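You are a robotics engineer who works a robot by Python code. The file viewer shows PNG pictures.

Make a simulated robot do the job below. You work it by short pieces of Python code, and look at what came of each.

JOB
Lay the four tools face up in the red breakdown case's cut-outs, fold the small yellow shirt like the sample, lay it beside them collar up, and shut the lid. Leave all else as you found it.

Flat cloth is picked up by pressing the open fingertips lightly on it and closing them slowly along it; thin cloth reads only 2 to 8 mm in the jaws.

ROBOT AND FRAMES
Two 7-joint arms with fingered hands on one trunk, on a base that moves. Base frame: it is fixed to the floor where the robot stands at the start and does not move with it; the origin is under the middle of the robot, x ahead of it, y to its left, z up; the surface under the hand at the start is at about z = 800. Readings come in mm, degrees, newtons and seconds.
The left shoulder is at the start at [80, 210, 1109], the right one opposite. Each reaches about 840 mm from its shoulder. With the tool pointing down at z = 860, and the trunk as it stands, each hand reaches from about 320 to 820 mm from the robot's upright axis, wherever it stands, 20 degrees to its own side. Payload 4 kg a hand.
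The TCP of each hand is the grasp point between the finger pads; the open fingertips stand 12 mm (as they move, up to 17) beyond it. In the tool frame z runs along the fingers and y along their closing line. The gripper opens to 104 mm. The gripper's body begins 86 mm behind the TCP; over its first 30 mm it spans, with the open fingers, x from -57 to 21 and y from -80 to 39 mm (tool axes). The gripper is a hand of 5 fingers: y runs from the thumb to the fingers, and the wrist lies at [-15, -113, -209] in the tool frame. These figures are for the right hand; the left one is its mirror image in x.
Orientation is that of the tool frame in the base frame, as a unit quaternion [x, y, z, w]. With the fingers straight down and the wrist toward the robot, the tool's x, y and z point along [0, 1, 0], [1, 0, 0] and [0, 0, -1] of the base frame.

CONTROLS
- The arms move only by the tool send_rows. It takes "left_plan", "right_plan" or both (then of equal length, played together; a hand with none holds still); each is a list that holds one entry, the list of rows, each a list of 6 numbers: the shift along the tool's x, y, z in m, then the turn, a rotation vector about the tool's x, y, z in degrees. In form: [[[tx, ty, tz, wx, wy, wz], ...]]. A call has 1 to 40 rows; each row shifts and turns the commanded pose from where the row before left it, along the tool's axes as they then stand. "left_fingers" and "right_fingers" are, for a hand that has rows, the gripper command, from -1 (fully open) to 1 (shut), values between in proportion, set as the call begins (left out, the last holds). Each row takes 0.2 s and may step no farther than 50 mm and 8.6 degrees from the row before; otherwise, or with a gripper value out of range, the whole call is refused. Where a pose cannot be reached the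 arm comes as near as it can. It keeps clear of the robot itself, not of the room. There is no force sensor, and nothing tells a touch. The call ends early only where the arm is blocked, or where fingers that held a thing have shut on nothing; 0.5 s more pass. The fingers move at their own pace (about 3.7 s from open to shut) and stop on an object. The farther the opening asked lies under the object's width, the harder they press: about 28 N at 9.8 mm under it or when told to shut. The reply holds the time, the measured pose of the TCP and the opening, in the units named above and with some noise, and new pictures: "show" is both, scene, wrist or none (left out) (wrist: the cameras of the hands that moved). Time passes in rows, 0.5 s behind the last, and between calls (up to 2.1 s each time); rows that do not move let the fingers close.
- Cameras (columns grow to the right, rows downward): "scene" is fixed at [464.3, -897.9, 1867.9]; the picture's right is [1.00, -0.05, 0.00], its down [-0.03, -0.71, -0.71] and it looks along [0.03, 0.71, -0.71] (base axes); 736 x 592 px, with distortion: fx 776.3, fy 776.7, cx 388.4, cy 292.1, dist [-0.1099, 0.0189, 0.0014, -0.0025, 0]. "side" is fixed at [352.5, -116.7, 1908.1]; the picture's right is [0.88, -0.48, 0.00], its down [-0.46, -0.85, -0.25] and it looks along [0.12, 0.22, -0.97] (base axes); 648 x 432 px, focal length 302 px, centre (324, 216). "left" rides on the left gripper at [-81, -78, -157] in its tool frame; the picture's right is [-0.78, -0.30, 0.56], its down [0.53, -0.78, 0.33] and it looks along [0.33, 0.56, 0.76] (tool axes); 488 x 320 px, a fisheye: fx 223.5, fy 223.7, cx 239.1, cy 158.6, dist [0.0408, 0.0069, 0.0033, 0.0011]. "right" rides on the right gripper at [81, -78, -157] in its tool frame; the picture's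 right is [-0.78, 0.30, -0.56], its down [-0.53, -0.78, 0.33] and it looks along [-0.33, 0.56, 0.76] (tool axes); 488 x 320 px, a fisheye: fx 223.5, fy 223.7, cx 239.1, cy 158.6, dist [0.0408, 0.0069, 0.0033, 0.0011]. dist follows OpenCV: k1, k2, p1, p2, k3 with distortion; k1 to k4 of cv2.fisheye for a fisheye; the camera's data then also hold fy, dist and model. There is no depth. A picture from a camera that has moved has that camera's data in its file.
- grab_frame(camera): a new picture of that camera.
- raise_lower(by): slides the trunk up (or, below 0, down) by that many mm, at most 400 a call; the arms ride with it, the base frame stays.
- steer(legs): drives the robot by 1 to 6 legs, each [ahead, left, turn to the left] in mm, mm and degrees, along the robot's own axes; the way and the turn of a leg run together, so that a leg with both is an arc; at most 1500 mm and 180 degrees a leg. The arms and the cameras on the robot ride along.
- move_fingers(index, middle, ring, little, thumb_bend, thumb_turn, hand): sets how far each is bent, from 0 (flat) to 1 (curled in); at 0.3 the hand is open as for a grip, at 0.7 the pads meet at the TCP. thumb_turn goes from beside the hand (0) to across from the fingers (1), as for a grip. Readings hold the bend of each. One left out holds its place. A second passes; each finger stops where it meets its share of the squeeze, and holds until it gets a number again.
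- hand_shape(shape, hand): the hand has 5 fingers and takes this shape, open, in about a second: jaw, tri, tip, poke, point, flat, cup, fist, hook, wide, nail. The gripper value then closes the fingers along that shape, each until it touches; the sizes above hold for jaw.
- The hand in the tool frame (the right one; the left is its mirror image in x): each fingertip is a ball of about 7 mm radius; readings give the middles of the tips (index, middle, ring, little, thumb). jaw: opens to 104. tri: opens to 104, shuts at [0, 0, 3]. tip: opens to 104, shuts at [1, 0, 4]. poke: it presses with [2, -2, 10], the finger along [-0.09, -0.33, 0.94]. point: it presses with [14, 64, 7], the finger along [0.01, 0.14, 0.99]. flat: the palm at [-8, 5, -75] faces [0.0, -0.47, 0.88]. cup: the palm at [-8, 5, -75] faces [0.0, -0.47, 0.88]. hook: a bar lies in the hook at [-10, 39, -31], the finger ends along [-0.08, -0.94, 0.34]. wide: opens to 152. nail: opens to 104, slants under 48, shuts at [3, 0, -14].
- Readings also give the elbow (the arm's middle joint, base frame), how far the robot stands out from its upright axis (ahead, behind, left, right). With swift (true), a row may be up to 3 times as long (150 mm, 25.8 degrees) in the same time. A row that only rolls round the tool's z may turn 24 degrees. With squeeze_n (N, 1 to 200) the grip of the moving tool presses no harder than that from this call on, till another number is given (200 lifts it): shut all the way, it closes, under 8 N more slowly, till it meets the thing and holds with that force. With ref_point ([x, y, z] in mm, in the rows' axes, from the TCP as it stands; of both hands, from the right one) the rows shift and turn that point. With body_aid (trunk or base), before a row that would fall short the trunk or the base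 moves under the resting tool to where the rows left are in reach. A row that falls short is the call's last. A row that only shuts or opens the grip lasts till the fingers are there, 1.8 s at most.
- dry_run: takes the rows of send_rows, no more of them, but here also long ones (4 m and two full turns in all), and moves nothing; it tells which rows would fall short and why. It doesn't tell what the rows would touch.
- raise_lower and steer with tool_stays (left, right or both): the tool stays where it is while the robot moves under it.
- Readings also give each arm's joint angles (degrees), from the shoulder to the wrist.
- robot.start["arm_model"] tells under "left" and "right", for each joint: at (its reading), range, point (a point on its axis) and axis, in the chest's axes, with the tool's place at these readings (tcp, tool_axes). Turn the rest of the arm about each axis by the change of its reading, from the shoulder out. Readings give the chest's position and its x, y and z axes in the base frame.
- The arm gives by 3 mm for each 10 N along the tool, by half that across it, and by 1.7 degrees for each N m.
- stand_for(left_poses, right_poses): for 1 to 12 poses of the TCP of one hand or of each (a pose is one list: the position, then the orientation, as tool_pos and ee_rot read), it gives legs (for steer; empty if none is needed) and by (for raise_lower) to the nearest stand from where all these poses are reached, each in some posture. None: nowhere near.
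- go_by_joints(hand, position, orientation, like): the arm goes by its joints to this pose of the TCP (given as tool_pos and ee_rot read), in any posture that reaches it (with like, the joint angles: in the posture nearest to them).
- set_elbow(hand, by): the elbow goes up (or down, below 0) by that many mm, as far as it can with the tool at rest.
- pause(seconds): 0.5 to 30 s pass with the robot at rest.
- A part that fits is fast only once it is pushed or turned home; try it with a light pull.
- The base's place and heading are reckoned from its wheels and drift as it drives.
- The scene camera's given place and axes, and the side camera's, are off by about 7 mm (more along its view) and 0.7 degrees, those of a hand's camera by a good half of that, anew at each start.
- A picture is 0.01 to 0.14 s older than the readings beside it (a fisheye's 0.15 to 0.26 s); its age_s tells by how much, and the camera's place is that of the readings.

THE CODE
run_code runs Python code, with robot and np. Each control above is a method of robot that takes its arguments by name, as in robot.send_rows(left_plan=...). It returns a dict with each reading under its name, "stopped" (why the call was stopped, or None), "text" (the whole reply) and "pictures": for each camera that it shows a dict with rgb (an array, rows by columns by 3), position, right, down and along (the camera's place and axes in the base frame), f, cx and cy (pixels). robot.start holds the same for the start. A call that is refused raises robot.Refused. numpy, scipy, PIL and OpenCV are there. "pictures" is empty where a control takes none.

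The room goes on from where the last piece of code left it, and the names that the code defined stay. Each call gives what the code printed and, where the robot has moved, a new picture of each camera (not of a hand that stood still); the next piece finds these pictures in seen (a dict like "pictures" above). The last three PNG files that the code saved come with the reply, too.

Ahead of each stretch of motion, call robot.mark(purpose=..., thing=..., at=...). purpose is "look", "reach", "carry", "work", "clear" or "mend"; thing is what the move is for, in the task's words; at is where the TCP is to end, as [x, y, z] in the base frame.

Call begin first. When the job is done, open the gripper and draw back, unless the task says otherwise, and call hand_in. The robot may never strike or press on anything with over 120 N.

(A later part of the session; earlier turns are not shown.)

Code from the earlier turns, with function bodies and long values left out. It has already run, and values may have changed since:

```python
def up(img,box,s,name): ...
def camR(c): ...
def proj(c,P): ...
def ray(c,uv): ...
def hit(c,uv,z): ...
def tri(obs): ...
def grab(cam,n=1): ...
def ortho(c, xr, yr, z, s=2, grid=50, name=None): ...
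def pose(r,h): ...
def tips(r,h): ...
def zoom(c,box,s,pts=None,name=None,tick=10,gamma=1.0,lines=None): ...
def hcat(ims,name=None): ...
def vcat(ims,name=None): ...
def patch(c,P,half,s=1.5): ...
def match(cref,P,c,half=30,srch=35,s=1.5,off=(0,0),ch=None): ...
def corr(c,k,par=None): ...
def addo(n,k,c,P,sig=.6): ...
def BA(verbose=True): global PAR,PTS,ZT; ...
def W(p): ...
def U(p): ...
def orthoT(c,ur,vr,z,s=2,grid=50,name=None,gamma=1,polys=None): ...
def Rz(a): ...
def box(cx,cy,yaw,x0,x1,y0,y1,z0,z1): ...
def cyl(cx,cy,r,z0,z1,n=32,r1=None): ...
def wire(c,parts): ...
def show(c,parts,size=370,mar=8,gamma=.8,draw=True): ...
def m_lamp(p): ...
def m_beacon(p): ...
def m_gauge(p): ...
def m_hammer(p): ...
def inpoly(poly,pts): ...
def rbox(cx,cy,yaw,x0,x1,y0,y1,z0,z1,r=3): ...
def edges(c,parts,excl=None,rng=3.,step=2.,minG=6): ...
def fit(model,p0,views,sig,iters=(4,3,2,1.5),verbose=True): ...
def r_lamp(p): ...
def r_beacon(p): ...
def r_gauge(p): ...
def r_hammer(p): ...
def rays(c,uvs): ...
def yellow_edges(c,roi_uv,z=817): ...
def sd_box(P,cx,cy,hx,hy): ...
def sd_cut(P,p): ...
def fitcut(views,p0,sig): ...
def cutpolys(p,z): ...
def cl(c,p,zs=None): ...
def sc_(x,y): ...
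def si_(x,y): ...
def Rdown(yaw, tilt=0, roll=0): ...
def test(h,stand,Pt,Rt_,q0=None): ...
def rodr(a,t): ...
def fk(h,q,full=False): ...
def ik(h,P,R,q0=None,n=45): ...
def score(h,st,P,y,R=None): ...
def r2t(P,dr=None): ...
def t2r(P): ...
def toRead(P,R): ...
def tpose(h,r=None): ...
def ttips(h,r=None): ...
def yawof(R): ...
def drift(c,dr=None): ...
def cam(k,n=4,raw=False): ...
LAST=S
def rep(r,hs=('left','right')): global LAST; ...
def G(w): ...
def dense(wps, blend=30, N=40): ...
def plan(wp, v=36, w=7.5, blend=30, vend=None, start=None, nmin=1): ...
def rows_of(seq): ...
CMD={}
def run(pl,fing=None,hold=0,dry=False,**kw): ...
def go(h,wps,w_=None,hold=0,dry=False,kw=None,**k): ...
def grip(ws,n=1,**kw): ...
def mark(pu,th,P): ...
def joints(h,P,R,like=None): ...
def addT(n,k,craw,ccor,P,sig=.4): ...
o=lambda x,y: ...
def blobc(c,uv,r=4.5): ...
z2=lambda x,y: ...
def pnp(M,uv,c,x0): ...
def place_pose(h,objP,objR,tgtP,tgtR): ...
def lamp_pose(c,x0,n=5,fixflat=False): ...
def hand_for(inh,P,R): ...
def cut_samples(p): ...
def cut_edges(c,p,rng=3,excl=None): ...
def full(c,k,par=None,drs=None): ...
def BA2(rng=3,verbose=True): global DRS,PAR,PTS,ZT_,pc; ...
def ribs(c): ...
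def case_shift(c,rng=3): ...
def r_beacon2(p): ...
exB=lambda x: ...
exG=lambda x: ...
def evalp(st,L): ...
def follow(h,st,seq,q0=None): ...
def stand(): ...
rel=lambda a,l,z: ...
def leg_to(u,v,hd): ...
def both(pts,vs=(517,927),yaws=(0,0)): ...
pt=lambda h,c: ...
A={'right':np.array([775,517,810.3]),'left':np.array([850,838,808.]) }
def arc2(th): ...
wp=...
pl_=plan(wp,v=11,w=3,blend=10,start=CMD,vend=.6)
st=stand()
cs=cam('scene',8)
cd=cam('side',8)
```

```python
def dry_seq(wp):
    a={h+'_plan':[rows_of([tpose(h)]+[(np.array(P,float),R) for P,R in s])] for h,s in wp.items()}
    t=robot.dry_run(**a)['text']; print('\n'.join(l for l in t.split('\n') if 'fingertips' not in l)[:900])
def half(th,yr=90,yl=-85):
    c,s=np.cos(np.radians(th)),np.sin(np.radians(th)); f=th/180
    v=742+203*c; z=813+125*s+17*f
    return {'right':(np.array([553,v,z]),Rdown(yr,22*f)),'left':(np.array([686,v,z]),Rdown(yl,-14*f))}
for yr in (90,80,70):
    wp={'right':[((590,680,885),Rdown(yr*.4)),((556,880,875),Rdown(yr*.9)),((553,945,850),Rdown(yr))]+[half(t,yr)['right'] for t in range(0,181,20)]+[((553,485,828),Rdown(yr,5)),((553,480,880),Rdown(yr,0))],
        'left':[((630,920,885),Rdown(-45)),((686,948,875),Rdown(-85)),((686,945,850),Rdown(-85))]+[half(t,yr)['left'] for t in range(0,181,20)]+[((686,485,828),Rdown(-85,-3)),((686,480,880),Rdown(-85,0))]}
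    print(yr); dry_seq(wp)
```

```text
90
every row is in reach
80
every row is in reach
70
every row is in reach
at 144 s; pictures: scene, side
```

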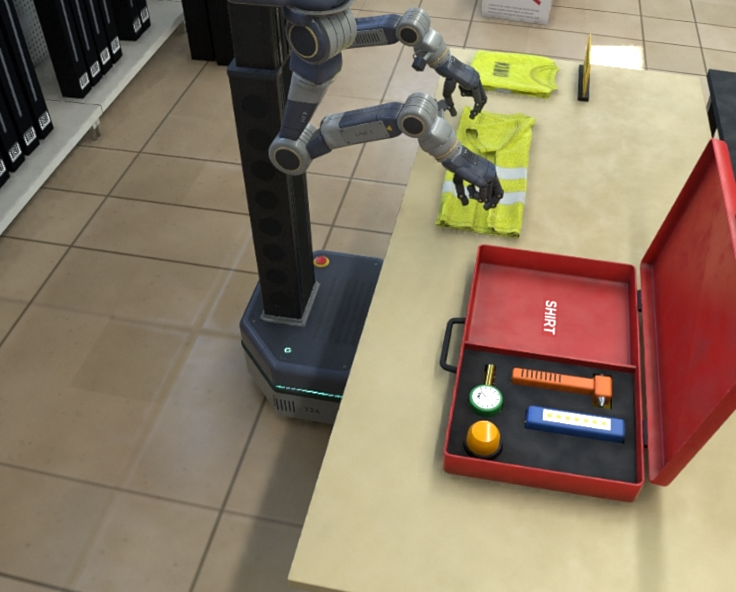

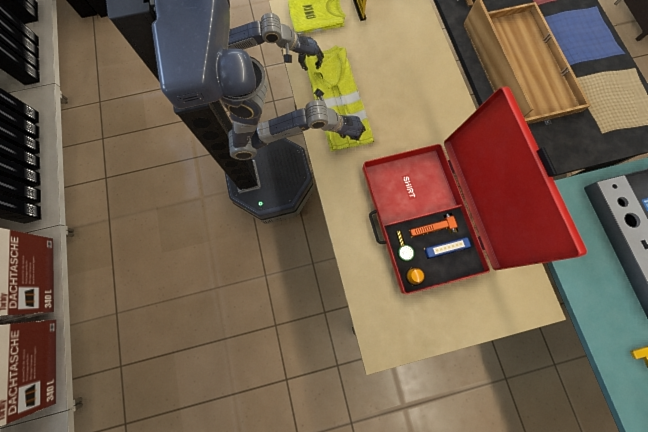

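```python
wp={'right':[(np.array([590,680,885.]),Rdown(36)),(np.array([556,900,878.]),Rdown(82)),(np.array([553,941,840.]),Rdown(88))],
    'left':[(np.array([630,920,888.]),Rdown(-45)),(np.array([684,946,875.]),Rdown(-83)),(np.array([686,943,840.]),Rdown(-87))]}
pl_=plan(wp,v=38,w=8,blend=30); r=run(pl_,dry=True)
mark('reach','small yellow shirt',wp['right'][-1][0])
r=run(pl_,{'left':G(44),'right':G(44)})
cL=cam('left',4); cR=cam('right',4)
pt=lambda h,c,z=804:proj(c,W(ttips(h)[[0,1,4]]*[1,1,0]+[0,0,z]))
hcat([zoom(cL,(170,90,370,300),3.6,pt('left',cL),tick=20),zoom(cR,(120,90,320,300),3.6,pt('right',cR),tick=20)],'a.png')
hcat([orthoT(k,(505,735),(870,1010),806,3.4,20) for k in (cL,cR,cam('scene',4))],'b.png')
for h in A: print(ttips(h)[[0,1,4]].round(1).tolist())
```

```text
15 rows: every row is in reach
left fingertips at the last pose, as now bent (base frame): [[881.0, 720.0, 836.0], [898.0, 716.0, 836.0], [920.0, 741.0, 895.0], [932.0, 740.0, 902.0], [898.0, 762.0, 837.0]]
right fingertips at the last pose, as now bent (base frame): [[761.0, 794.0, 837.0], [778.0, 789.0, 837.0], [785.0, 757.0, 896.0], [796.0, 752.0, 903.0], [757.0, 749.0, 838.0]]
t 147.5 stopped None base [381.2, 644.3, -13.6] chest z 1218.4
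  right [552.9 941.5 840.2] yaw 88.1 z [0.01, 0.0, -1.0] w 44.0 q [-21, 35, -44, 78, 38, -68, -23] el [452. 559. 965.]
  left [686.9 943.2 838.9] yaw -87.3 z [-0.0, 0.0, -1.0] w 43.2 q [25, 31, -13, 75, 45, -108, -88] el [417. 996. 951.]
[[544.9, 969.9, 836.0], [563.4, 969.5, 836.2], [551.4, 910.6, 837.1]]
[[679.0, 913.8, 834.9], [696.9, 915.4, 834.8], [685.0, 972.8, 836.5]]
at 148 s; pictures: scene, right, left, side, a.png, b.png
```

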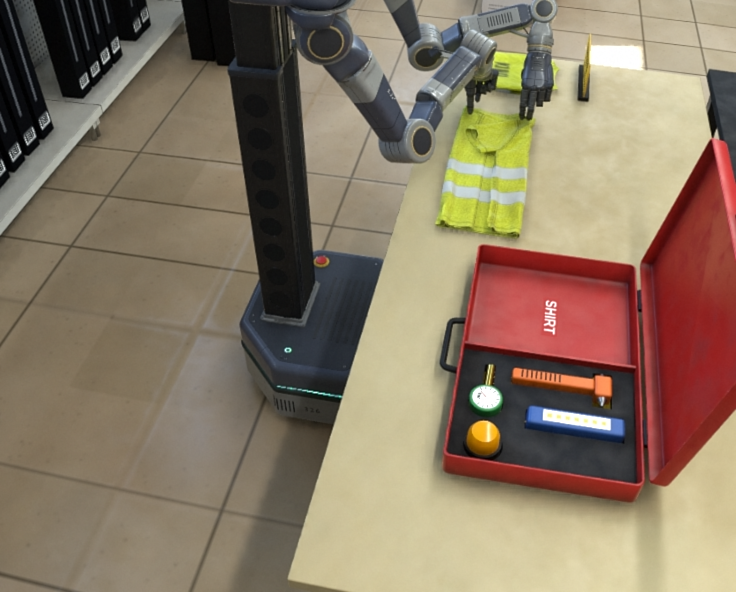

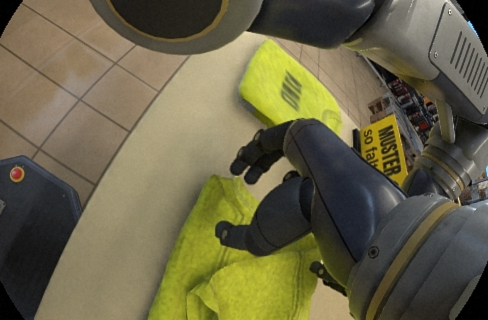

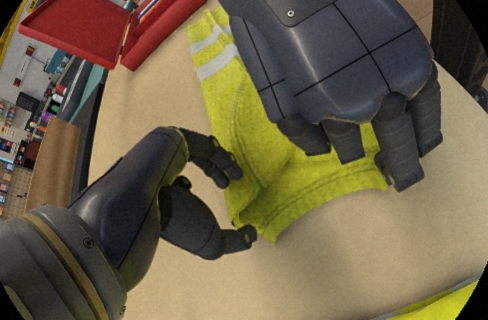

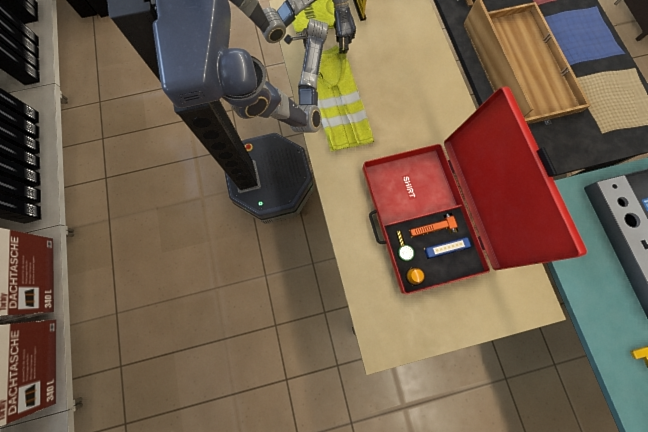

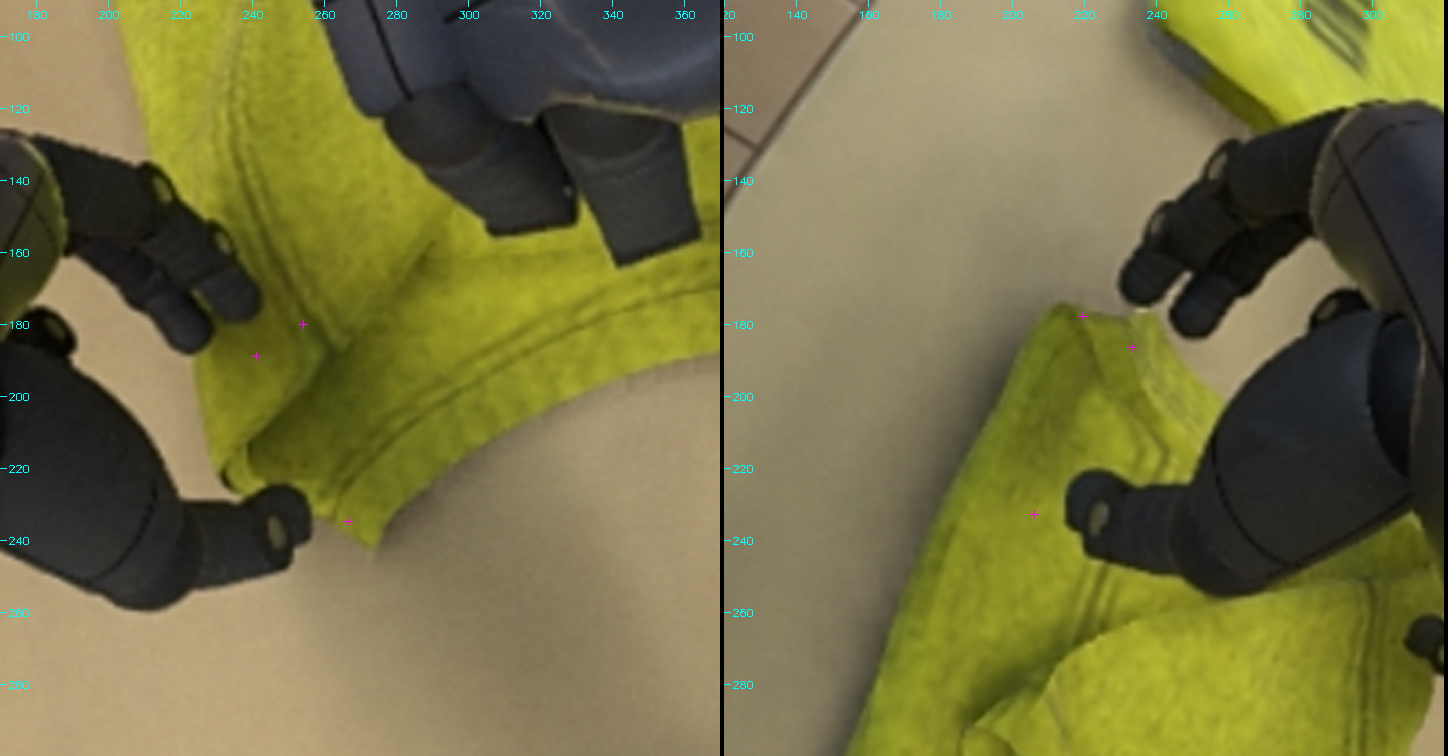

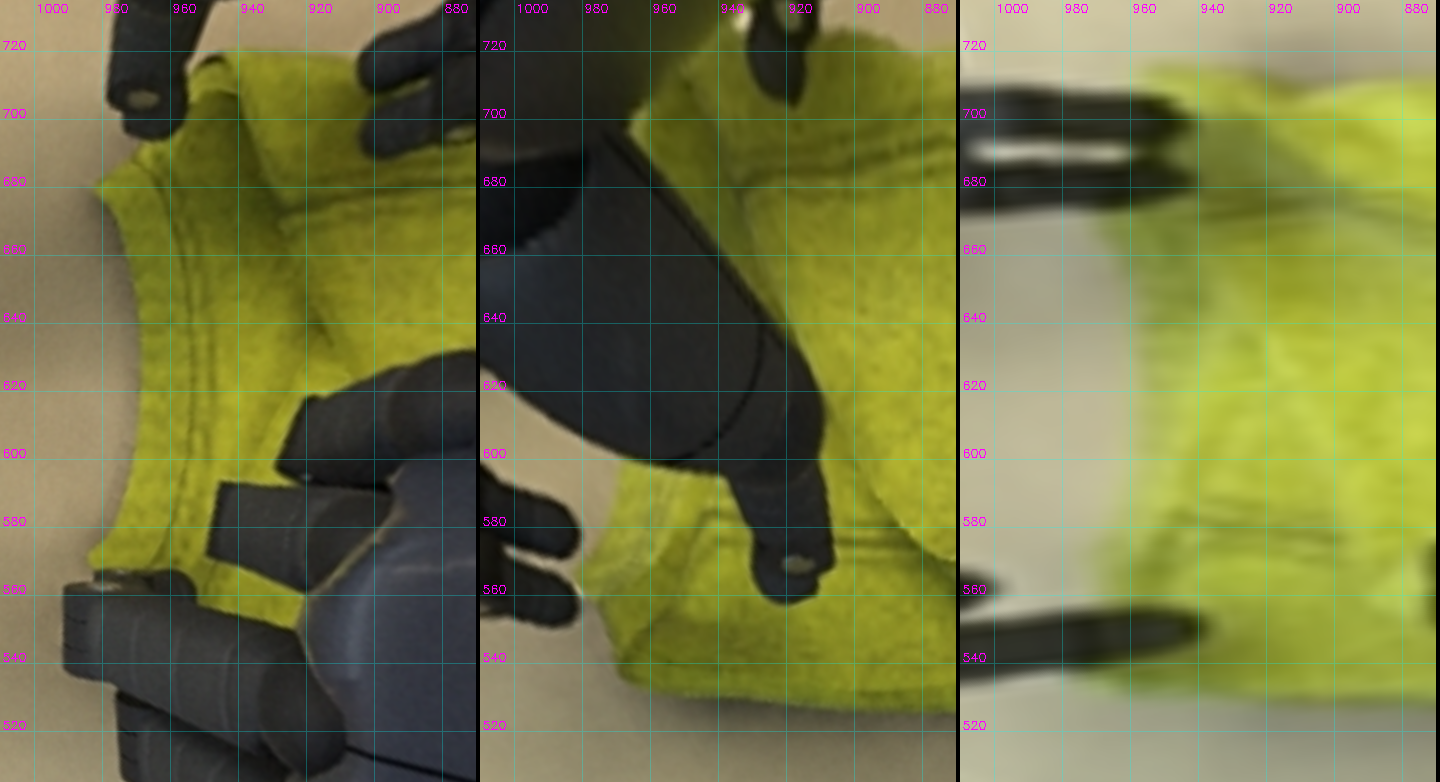

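```python
B={'right':(np.array([553,940,810.7]),Rdown(88,-.5)),'left':(np.array([688,938,809.]),Rdown(-87,2.5))}
mark('reach','small yellow shirt',B['right'][0])
r=run(plan({h:[B[h]] for h in B},v=10,vend=.12))
for h in B: print(ttips(h)[[0,1,4]].round(1).tolist())
mark('work','small yellow shirt',B['right'][0]+[0,-12,0])
sh={'right':-14,'left':-22}
pl_={h:[(B[h][0]+[0,sh[h]*min(1,i/7),0],B[h][1]) for i in range(11)] for h in B}
r=run(pl_,{'left':1,'right':1},squeeze_n=28)
for h in B: print(r[h+'_fingertips'],r[h+'_bend'])
hcat([zoom(cam('left',3),(170,90,400,300),3.3,tick=20),zoom(cam('right',3),(120,90,330,300),3.3,tick=20)],'a.png')
```

```text
t 149.4 stopped None base [381.2, 644.4, -13.6] chest z 1218.6
  right [552.2 939.7 814. ] yaw 88.1 z [-0.0, -0.0, -1.0] w 44.5 q [-21, 33, -45, 74, 38, -65, -26] el [445. 556. 960.]
  left [687.8 937.  813.3] yaw -86.9 z [0.01, -0.05, -1.0] w 43.2 q [25, 29, -12, 71, 46, -104, -92] el [409. 993. 948.]
[[544.2, 968.2, 809.7], [562.7, 967.8, 809.8], [551.4, 910.7, 810.8]]
[[680.9, 908.0, 811.0], [698.0, 908.8, 811.6], [685.7, 966.4, 809.3]]
t 151.9 stopped None base [381.2, 644.4, -13.6] chest z 1218.5
  right [552.8 925.9 813.9] yaw 88.2 z [0.0, -0.01, -1.0] w 7.8 q [-19, 31, -45, 77, 38, -66, -27] el [438. 547. 955.]
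  left [688.  915.4 813.4] yaw -86.7 z [0.0, -0.05, -1.0] w 1.5 q [22, 28, -12, 73, 46, -102, -89] el [407. 986. 945.]
[[6.9, -4.3, 1.9], [-9.0, 0.3, 2.9], [-25.2, -7.2, -55.8], [-36.2, -8.1, -61.5], [-0.4, -23.1, 2.3]] [0.72, 0.72, 0.95, 0.97, 0.58, 1.0]
[[-10.4, 1.7, 4.1], [9.6, 3.6, 1.7], [25.3, -7.3, -58.9], [36.5, -7.2, -64.8], [-0.5, -11.4, 2.8]] [0.71, 0.72, 0.97, 0.99, 0.66, 1.0]
at 152 s; pictures: scene, right, left, side, a.png
```

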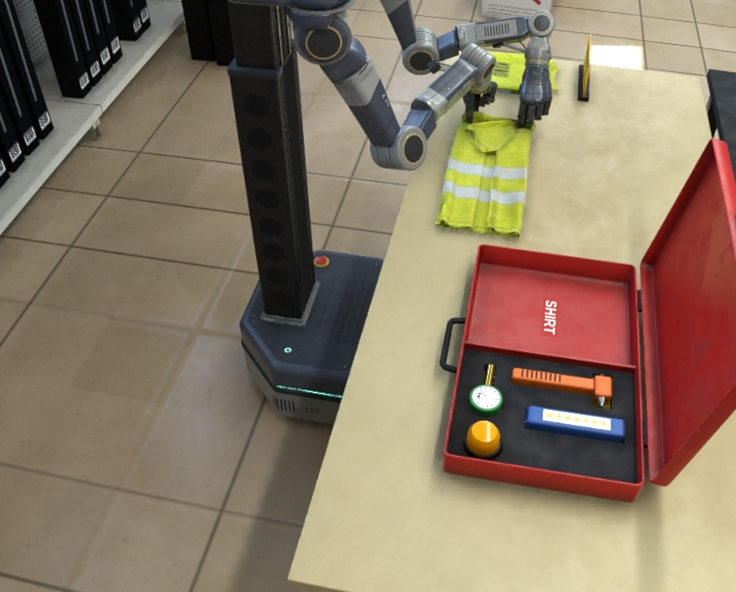

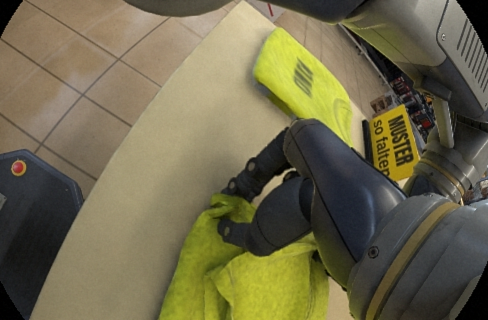

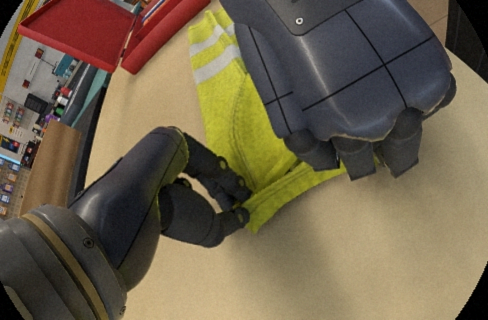

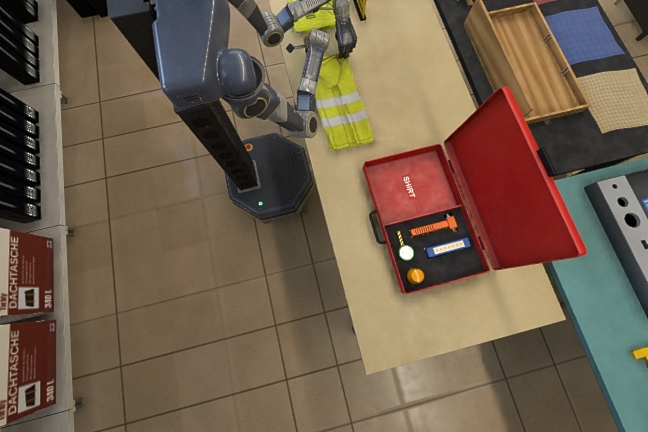

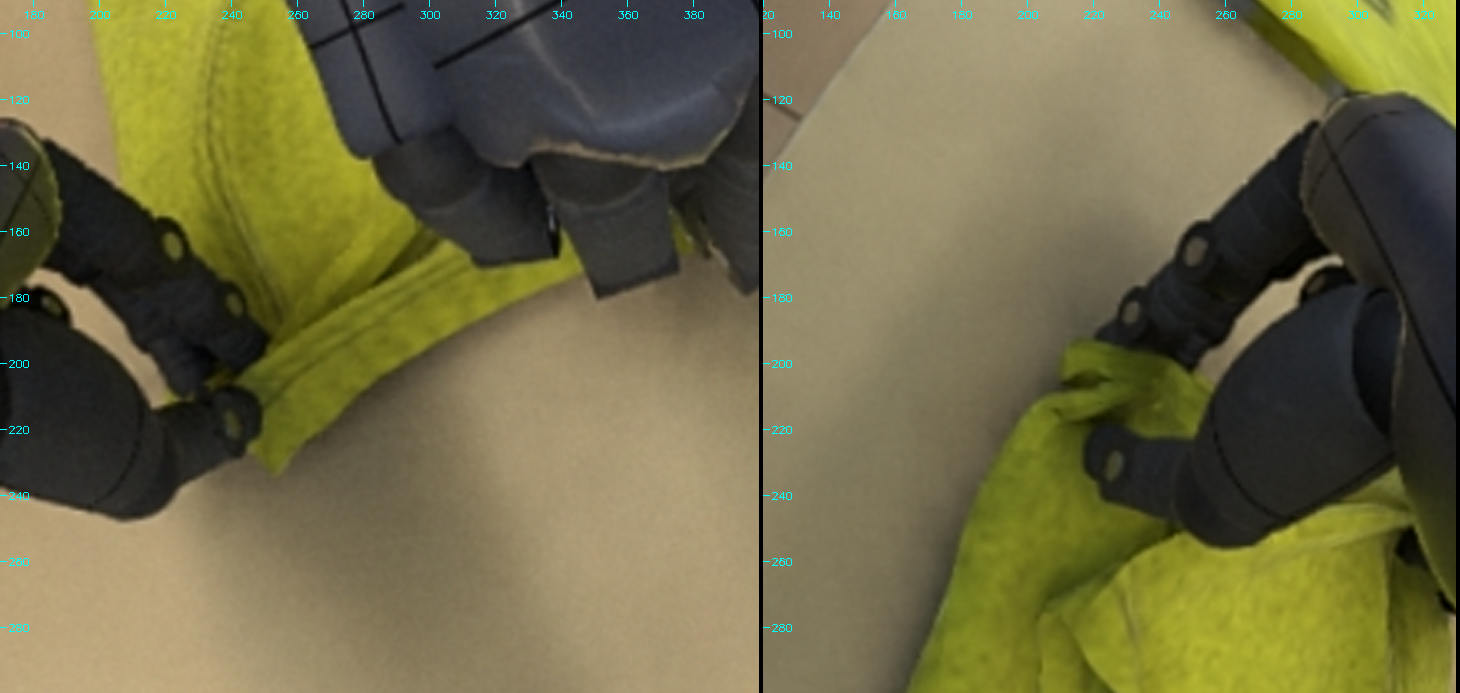

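```python
V0={'right':926.,'left':916.}; V1={'right':553.,'left':542.}
def hf(f,z):
    return {'right':(np.array([553,V0['right']+(V1['right']-V0['right'])*f,813+z]),Rdown(88,22*f)),'left':(np.array([688,V0['left']+(V1['left']-V0['left'])*f,812+z]),Rdown(-87,2.5-16*f))}
K1_=[(.03,32),(.13,85),(.3,128),(.5,140)]
wp={h:[hf(*k)[h] for k in K1_] for h in B}
mark('work','small yellow shirt',wp['right'][-1][0])
r=run(plan(wp,v=22,blend=30,start=CMD,vend=.5))
for h in B: print(r[h+'_fingertips'])
hcat([zoom(cam('scene',3),(420,40,600,260),4,tick=20),zoom(cam('side',3),(290,30,400,160),6.5,tick=20)],'a.png')
```

```text
t 155.8 stopped None base [381.2, 644.3, -13.6] chest z 1218.4
  right [553.2 738.4 953.4] yaw 88.0 z [0.0, 0.19, -0.98] w 0.0 q [13, 18, -32, 116, 54, -100, -42] el [370. 486. 928.]
  left [687.5 728.6 952.5] yaw -87.2 z [-0.01, 0.1, -0.99] w 0.0 q [-3, 43, -19, 84, 44, -106, -49] el [486. 930. 987.]
[[8.1, -1.1, 2.5], [-8.3, -2.2, 2.9], [-26.3, -4.7, -65.5], [-36.8, -6.6, -69.6], [-0.3, -17.9, 1.9]]
[[-9.5, 1.5, 3.9], [9.0, -0.1, 2.4], [24.7, -3.3, -65.6], [37.2, -5.0, -70.3], [0.2, -11.0, 2.2]]
at 156 s; pictures: scene, right, left, side, a.png
```

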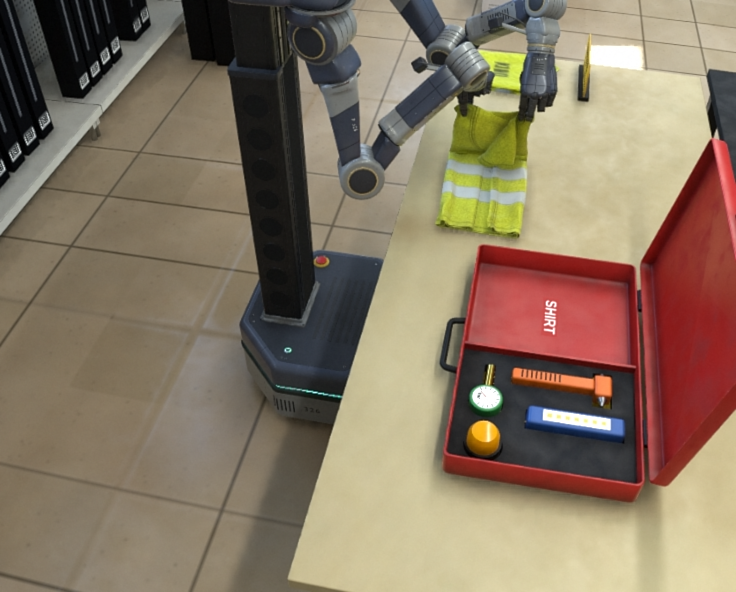

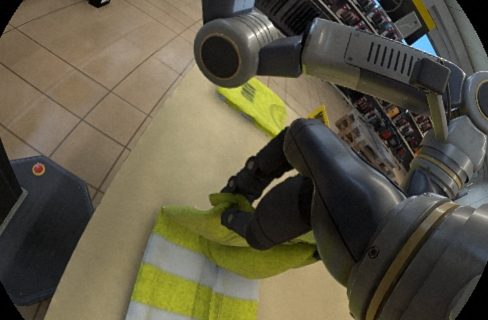

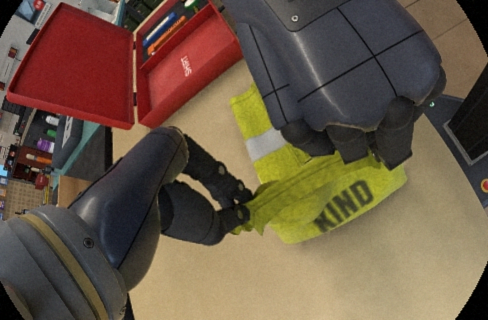

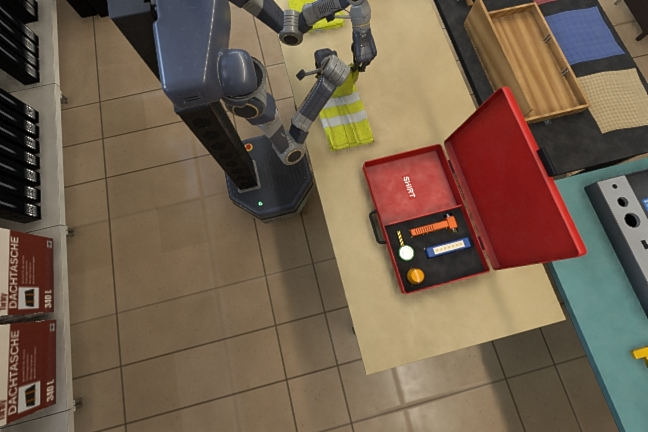

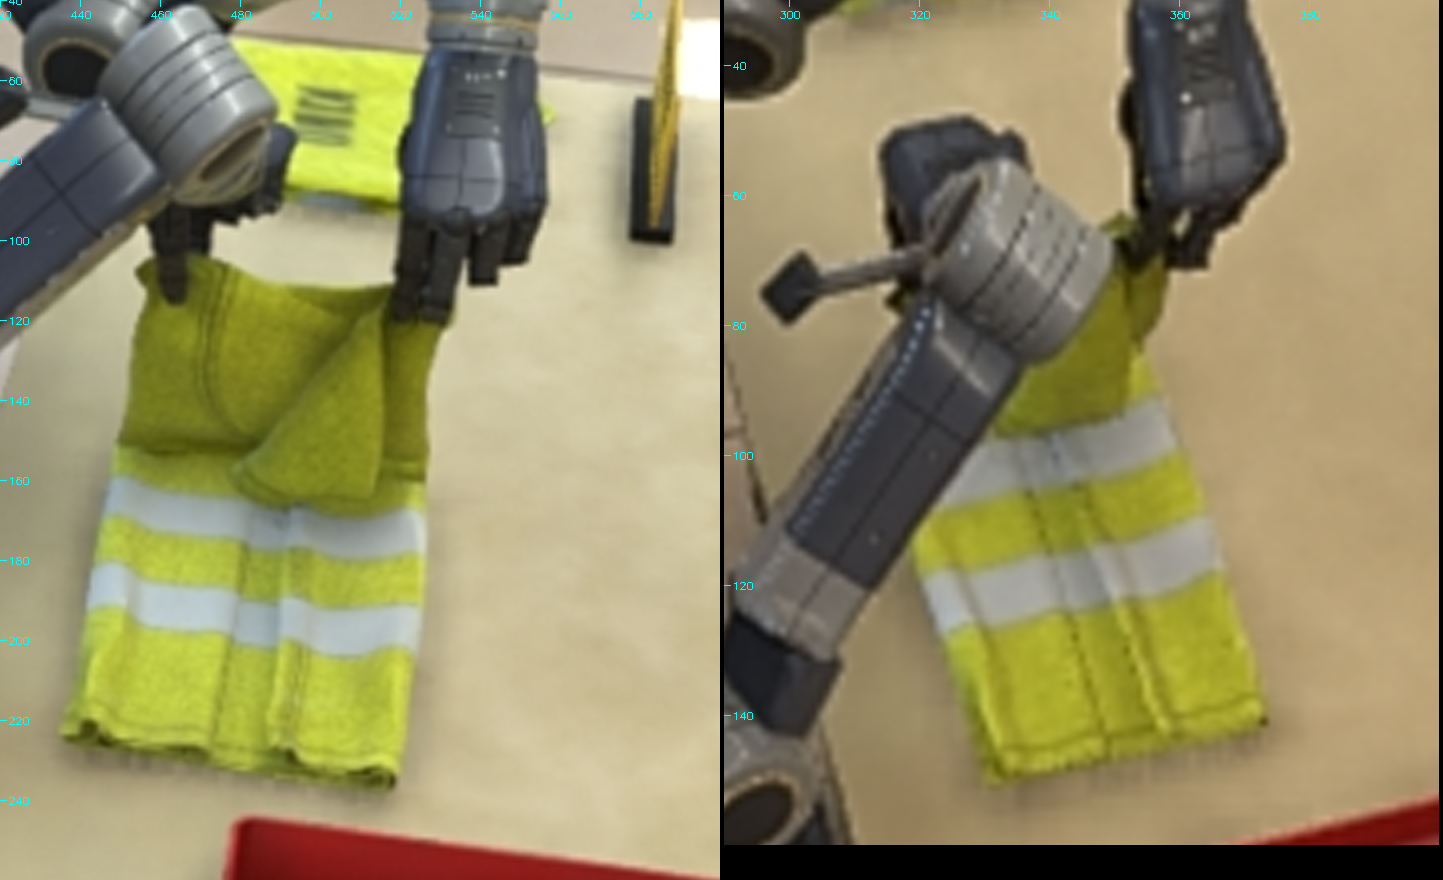

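```python
K2_=[(.7,118),(.86,72),(.96,34),(1.0,17)]
wp={h:[hf(*k)[h] for k in K2_] for h in B}
mark('work','small yellow shirt',wp['right'][-1][0])
r=run(plan(wp,v=20,blend=25,start=CMD,vend=.25))
cs=cam('scene',4); cd=cam('side',4)
hcat([zoom(cs,(420,100,580,270),4.5,tick=20),zoom(cd,(300,70,400,170),7,tick=20)],'a.png')
hcat([orthoT(k,(490,750),(440,800),812,1.35,50) for k in (cs,cd,cam('left',4))],'b.png')
```

```text
t 159.1 stopped None base [381.2, 644.4, -13.6] chest z 1219.1
  right [552.5 551.3 830.1] yaw 88.1 z [0.01, 0.38, -0.93] w 0.0 q [55, 6, -27, 93, 62, -115, -96] el [296. 498. 919.]
  left [687.7 540.5 829.8] yaw -86.9 z [-0.01, 0.23, -0.97] w 0.0 q [-30, 54, -26, 43, 36, -75, -42] el [ 498.  826. 1026.]
at 159 s; pictures: scene, right, left, side, a.png, b.png
```

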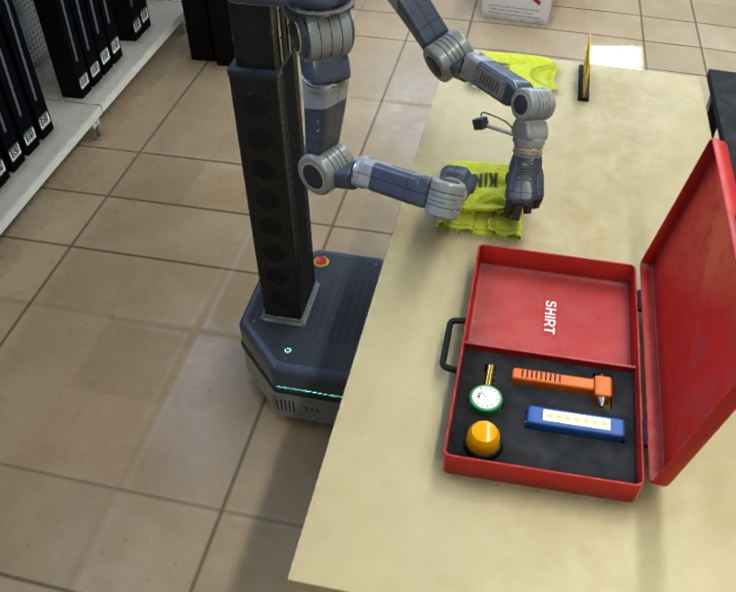

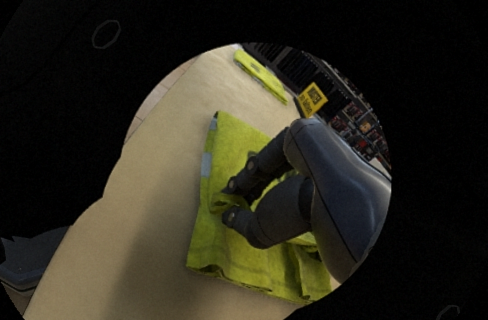

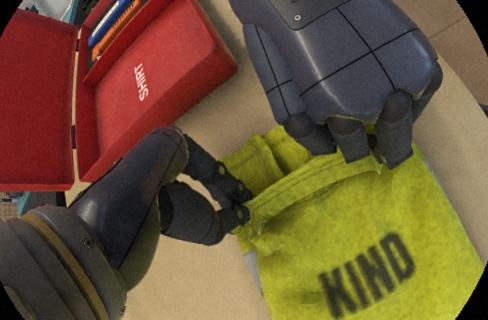

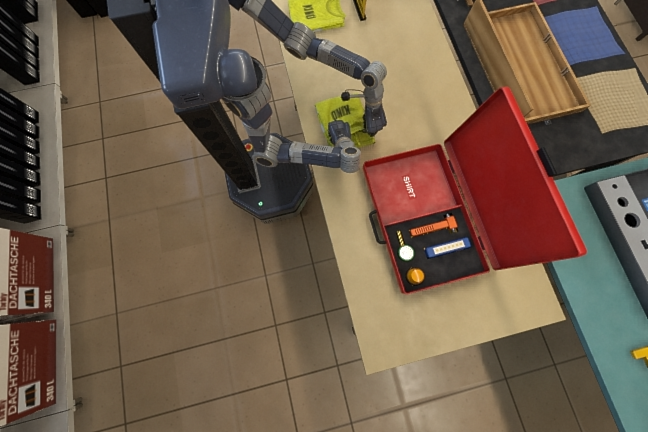

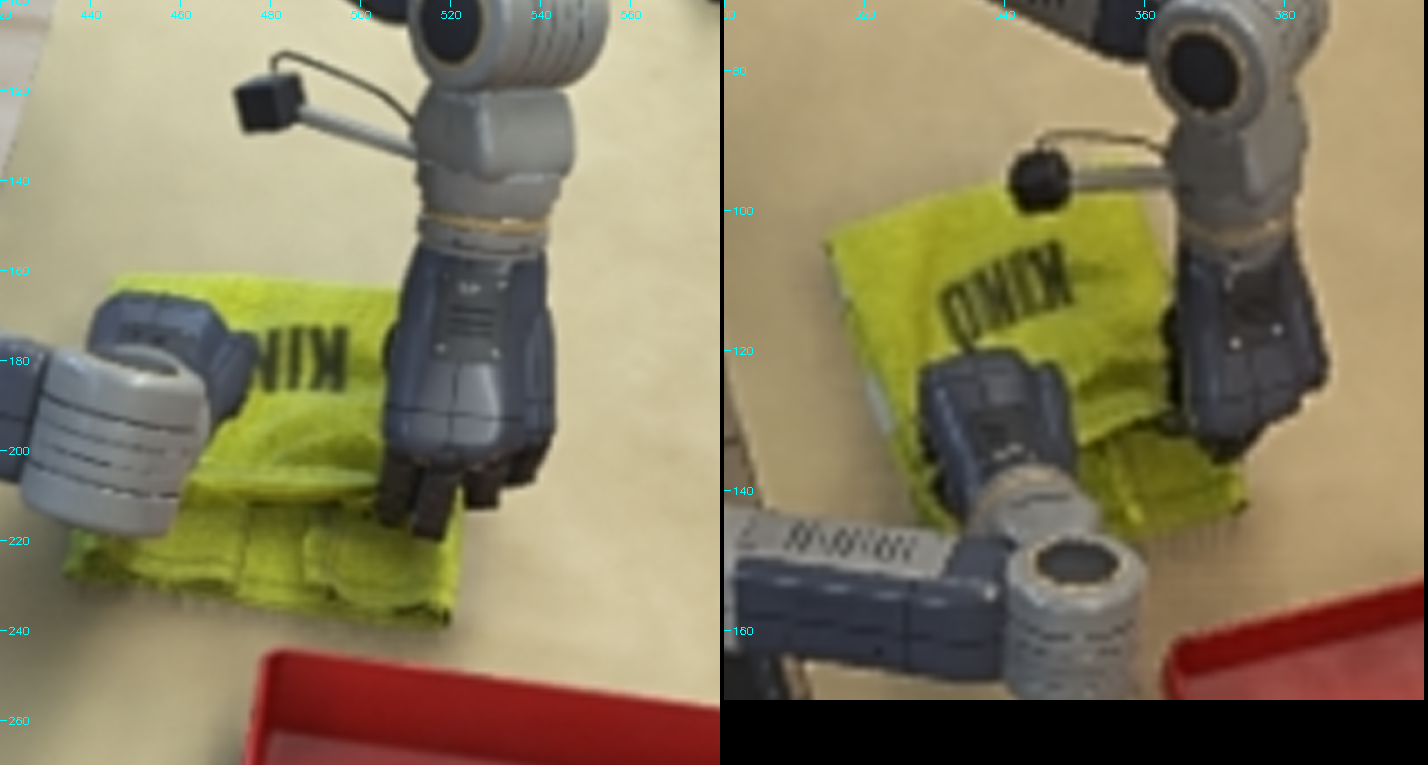

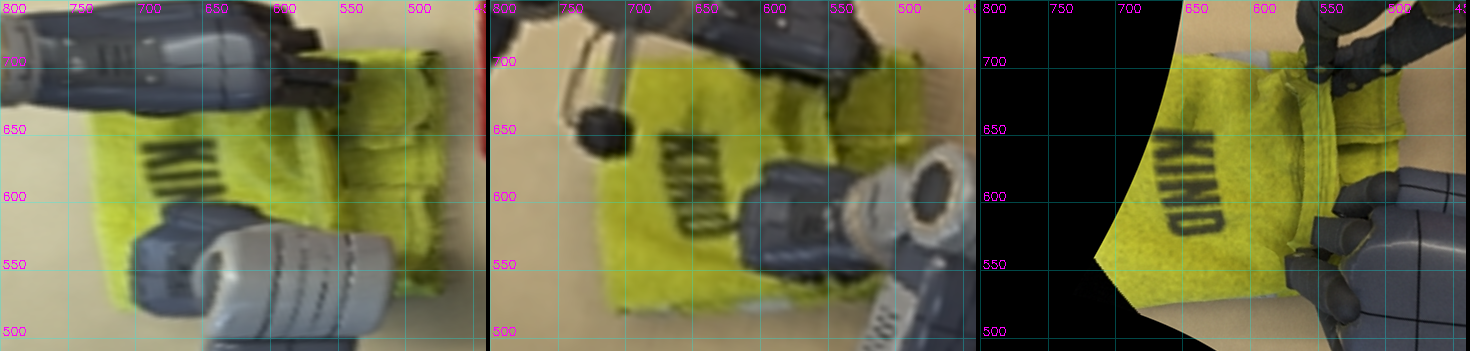

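```python
wp={'right':[(np.array([553,547,830.]),Rdown(88,12))],'left':[(np.array([688,526,829.]),Rdown(-87,-13))]}
mark('work','small yellow shirt',wp['right'][-1][0])
r=run(plan(wp,v=8,w=4,start=CMD,vend=.4))
wp={'right':[(np.array([553,525,831.]),Rdown(88,8))],'left':[(np.array([688,508,830.]),Rdown(-87,-8))]}
mark('clear','small yellow shirt',wp['right'][-1][0])
pl_=plan(wp,v=6,w=2,start=CMD,vend=1)
for h in pl_: pl_[h]=[pl_[h][0]]+pl_[h]
r=run(pl_,{'left':G(34),'right':G(34)})
cs=cam('scene',4); cd=cam('side',4)
hcat([zoom(cam('left',4),(170,90,430,320),3,tick=20),zoom(cam('right',4),(140,90,380,320),3,tick=20)],'a.png')
hcat([zoom(cs,(420,100,580,270),4.5,tick=20),zoom(cd,(300,70,400,170),7,tick=20)],'b.png')
```

```text
t 160.6 stopped None base [381.2, 644.3, -13.6] chest z 1219.1
  right [552.9 545.4 830.1] yaw 88.1 z [0.0, 0.21, -0.98] w 0.0 q [53, 6, -29, 99, 54, -115, -92] el [296. 498. 919.]
  left [687.3 524.7 830.1] yaw -86.9 z [-0.01, 0.23, -0.97] w 0.0 q [-32, 56, -25, 39, 36, -73, -42] el [ 499.  815. 1035.]
t 162.9 stopped None base [381.2, 644.4, -13.6] chest z 1219.0
  right [552.4 524.1 830.4] yaw 88.2 z [0.0, 0.15, -0.99] w 26.2 q [62, 8, -39, 100, 53, -115, -92] el [298. 486. 920.]
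  left [687.6 506.3 830. ] yaw -87.0 z [-0.01, 0.14, -0.99] w 35.0 q [-33, 55, -24, 39, 38, -69, -44] el [ 496.  815. 1031.]
at 163 s; pictures: scene, right, left, side, a.png, b.png
```

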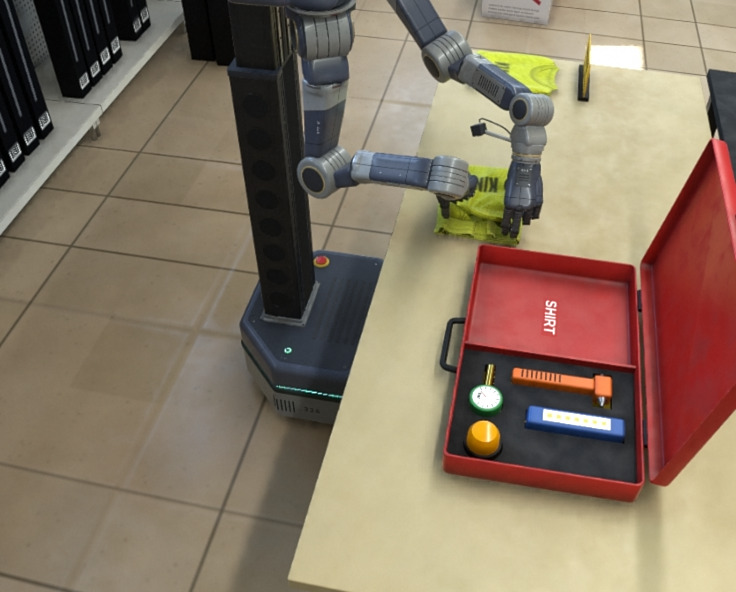

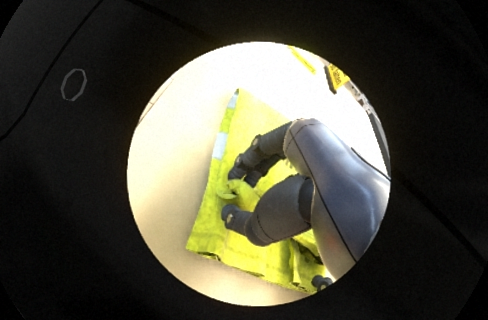

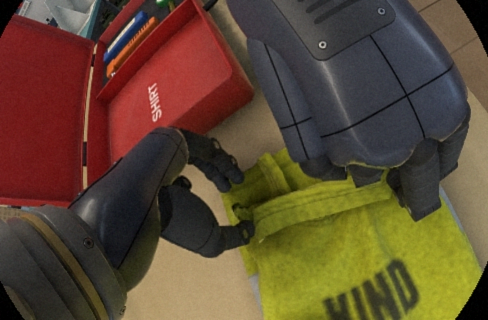

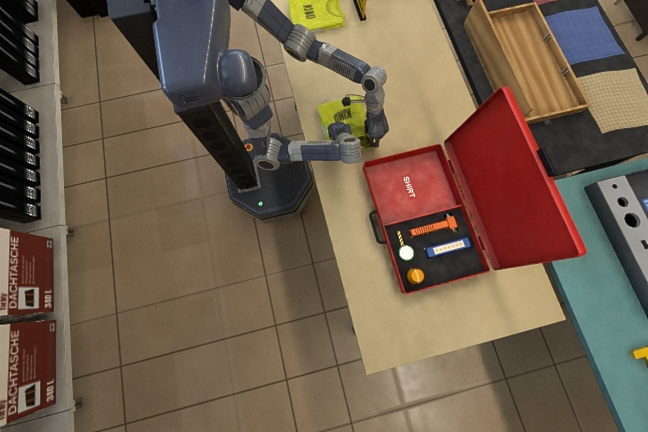

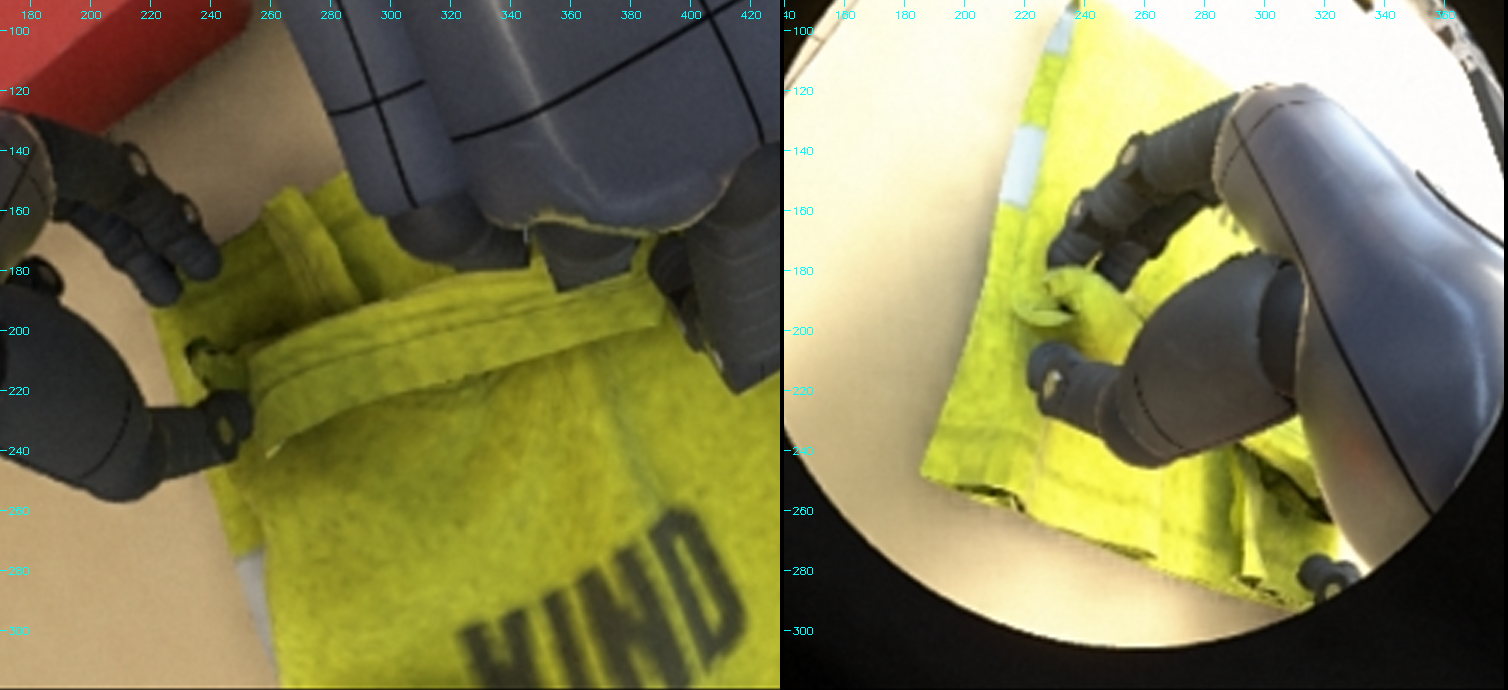

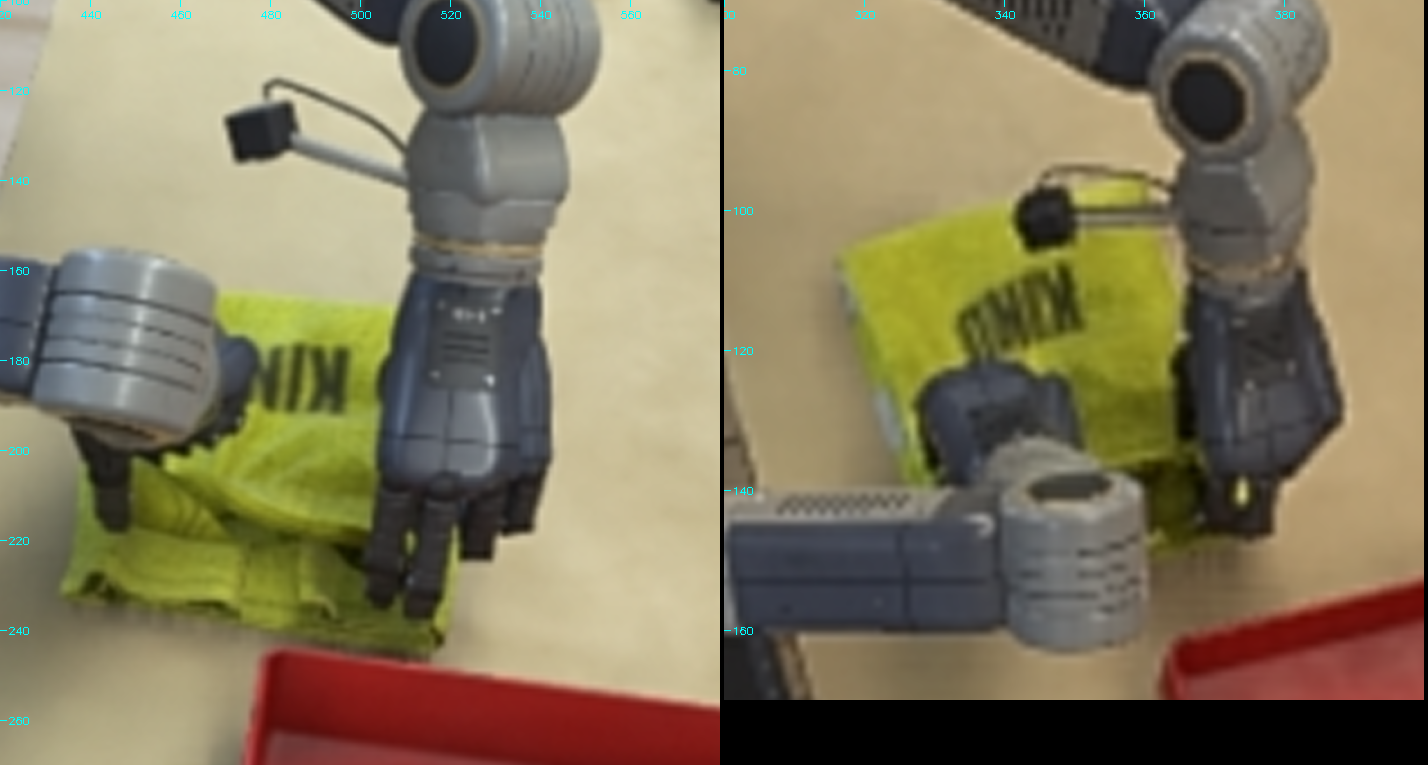

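```python
wp={'right':[(np.array([555,500,829.]),Rdown(84,4)),(np.array([558,468,828.]),Rdown(78,2)),(np.array([560,455,885.]),Rdown(60,0))],
    'left':[(np.array([686,488,828.]),Rdown(-87,-3)),(np.array([684,466,828.]),Rdown(-87,0)),(np.array([684,462,885.]),Rdown(-87,0))]}
pl_=plan(wp,v=13,w=5,blend=10,start=CMD,vend=.6); r=run(pl_,dry=True)
mark('work','small yellow shirt',wp['right'][-1][0])
r=run(pl_)
cs=cam('scene',4); cd=cam('side',4)
hcat([zoom(cam('left',4),(170,90,488,320),2.6,tick=20),zoom(cam('right',4),(60,60,340,320),2.4,tick=20)],'a.png')
hcat([zoom(cs,(420,100,580,270),4.5,tick=20),zoom(cd,(300,70,400,170),7,tick=20)],'b.png')
```

```text
10 rows: every row is in reach
left fingertips at the last pose, as now bent (base frame): [[761.0, 251.0, 881.0], [778.0, 248.0, 882.0], [799.0, 275.0, 941.0], [810.0, 274.0, 948.0], [778.0, 298.0, 883.0]]
right fingertips at the last pose, as now bent (base frame): [[660.0, 318.0, 880.0], [674.0, 307.0, 881.0], [666.0, 275.0, 944.0], [674.0, 266.0, 950.0], [641.0, 287.0, 882.0]]
t 166.0 stopped None base [381.2, 644.3, -13.6] chest z 1219.0
  right [560.  454.  884.3] yaw 60.1 z [-0.01, 0.01, -1.0] w 32.0 q [65, 11, -31, 112, 48, -116, -71] el [305. 474. 921.]
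  left [683.1 460.9 885.3] yaw -87.2 z [-0.0, 0.0, -1.0] w 35.0 q [-35, 58, -21, 41, 41, -68, -42] el [ 498.  800. 1042.]
at 166 s; pictures: scene, right, left, side, a.png, b.png
```

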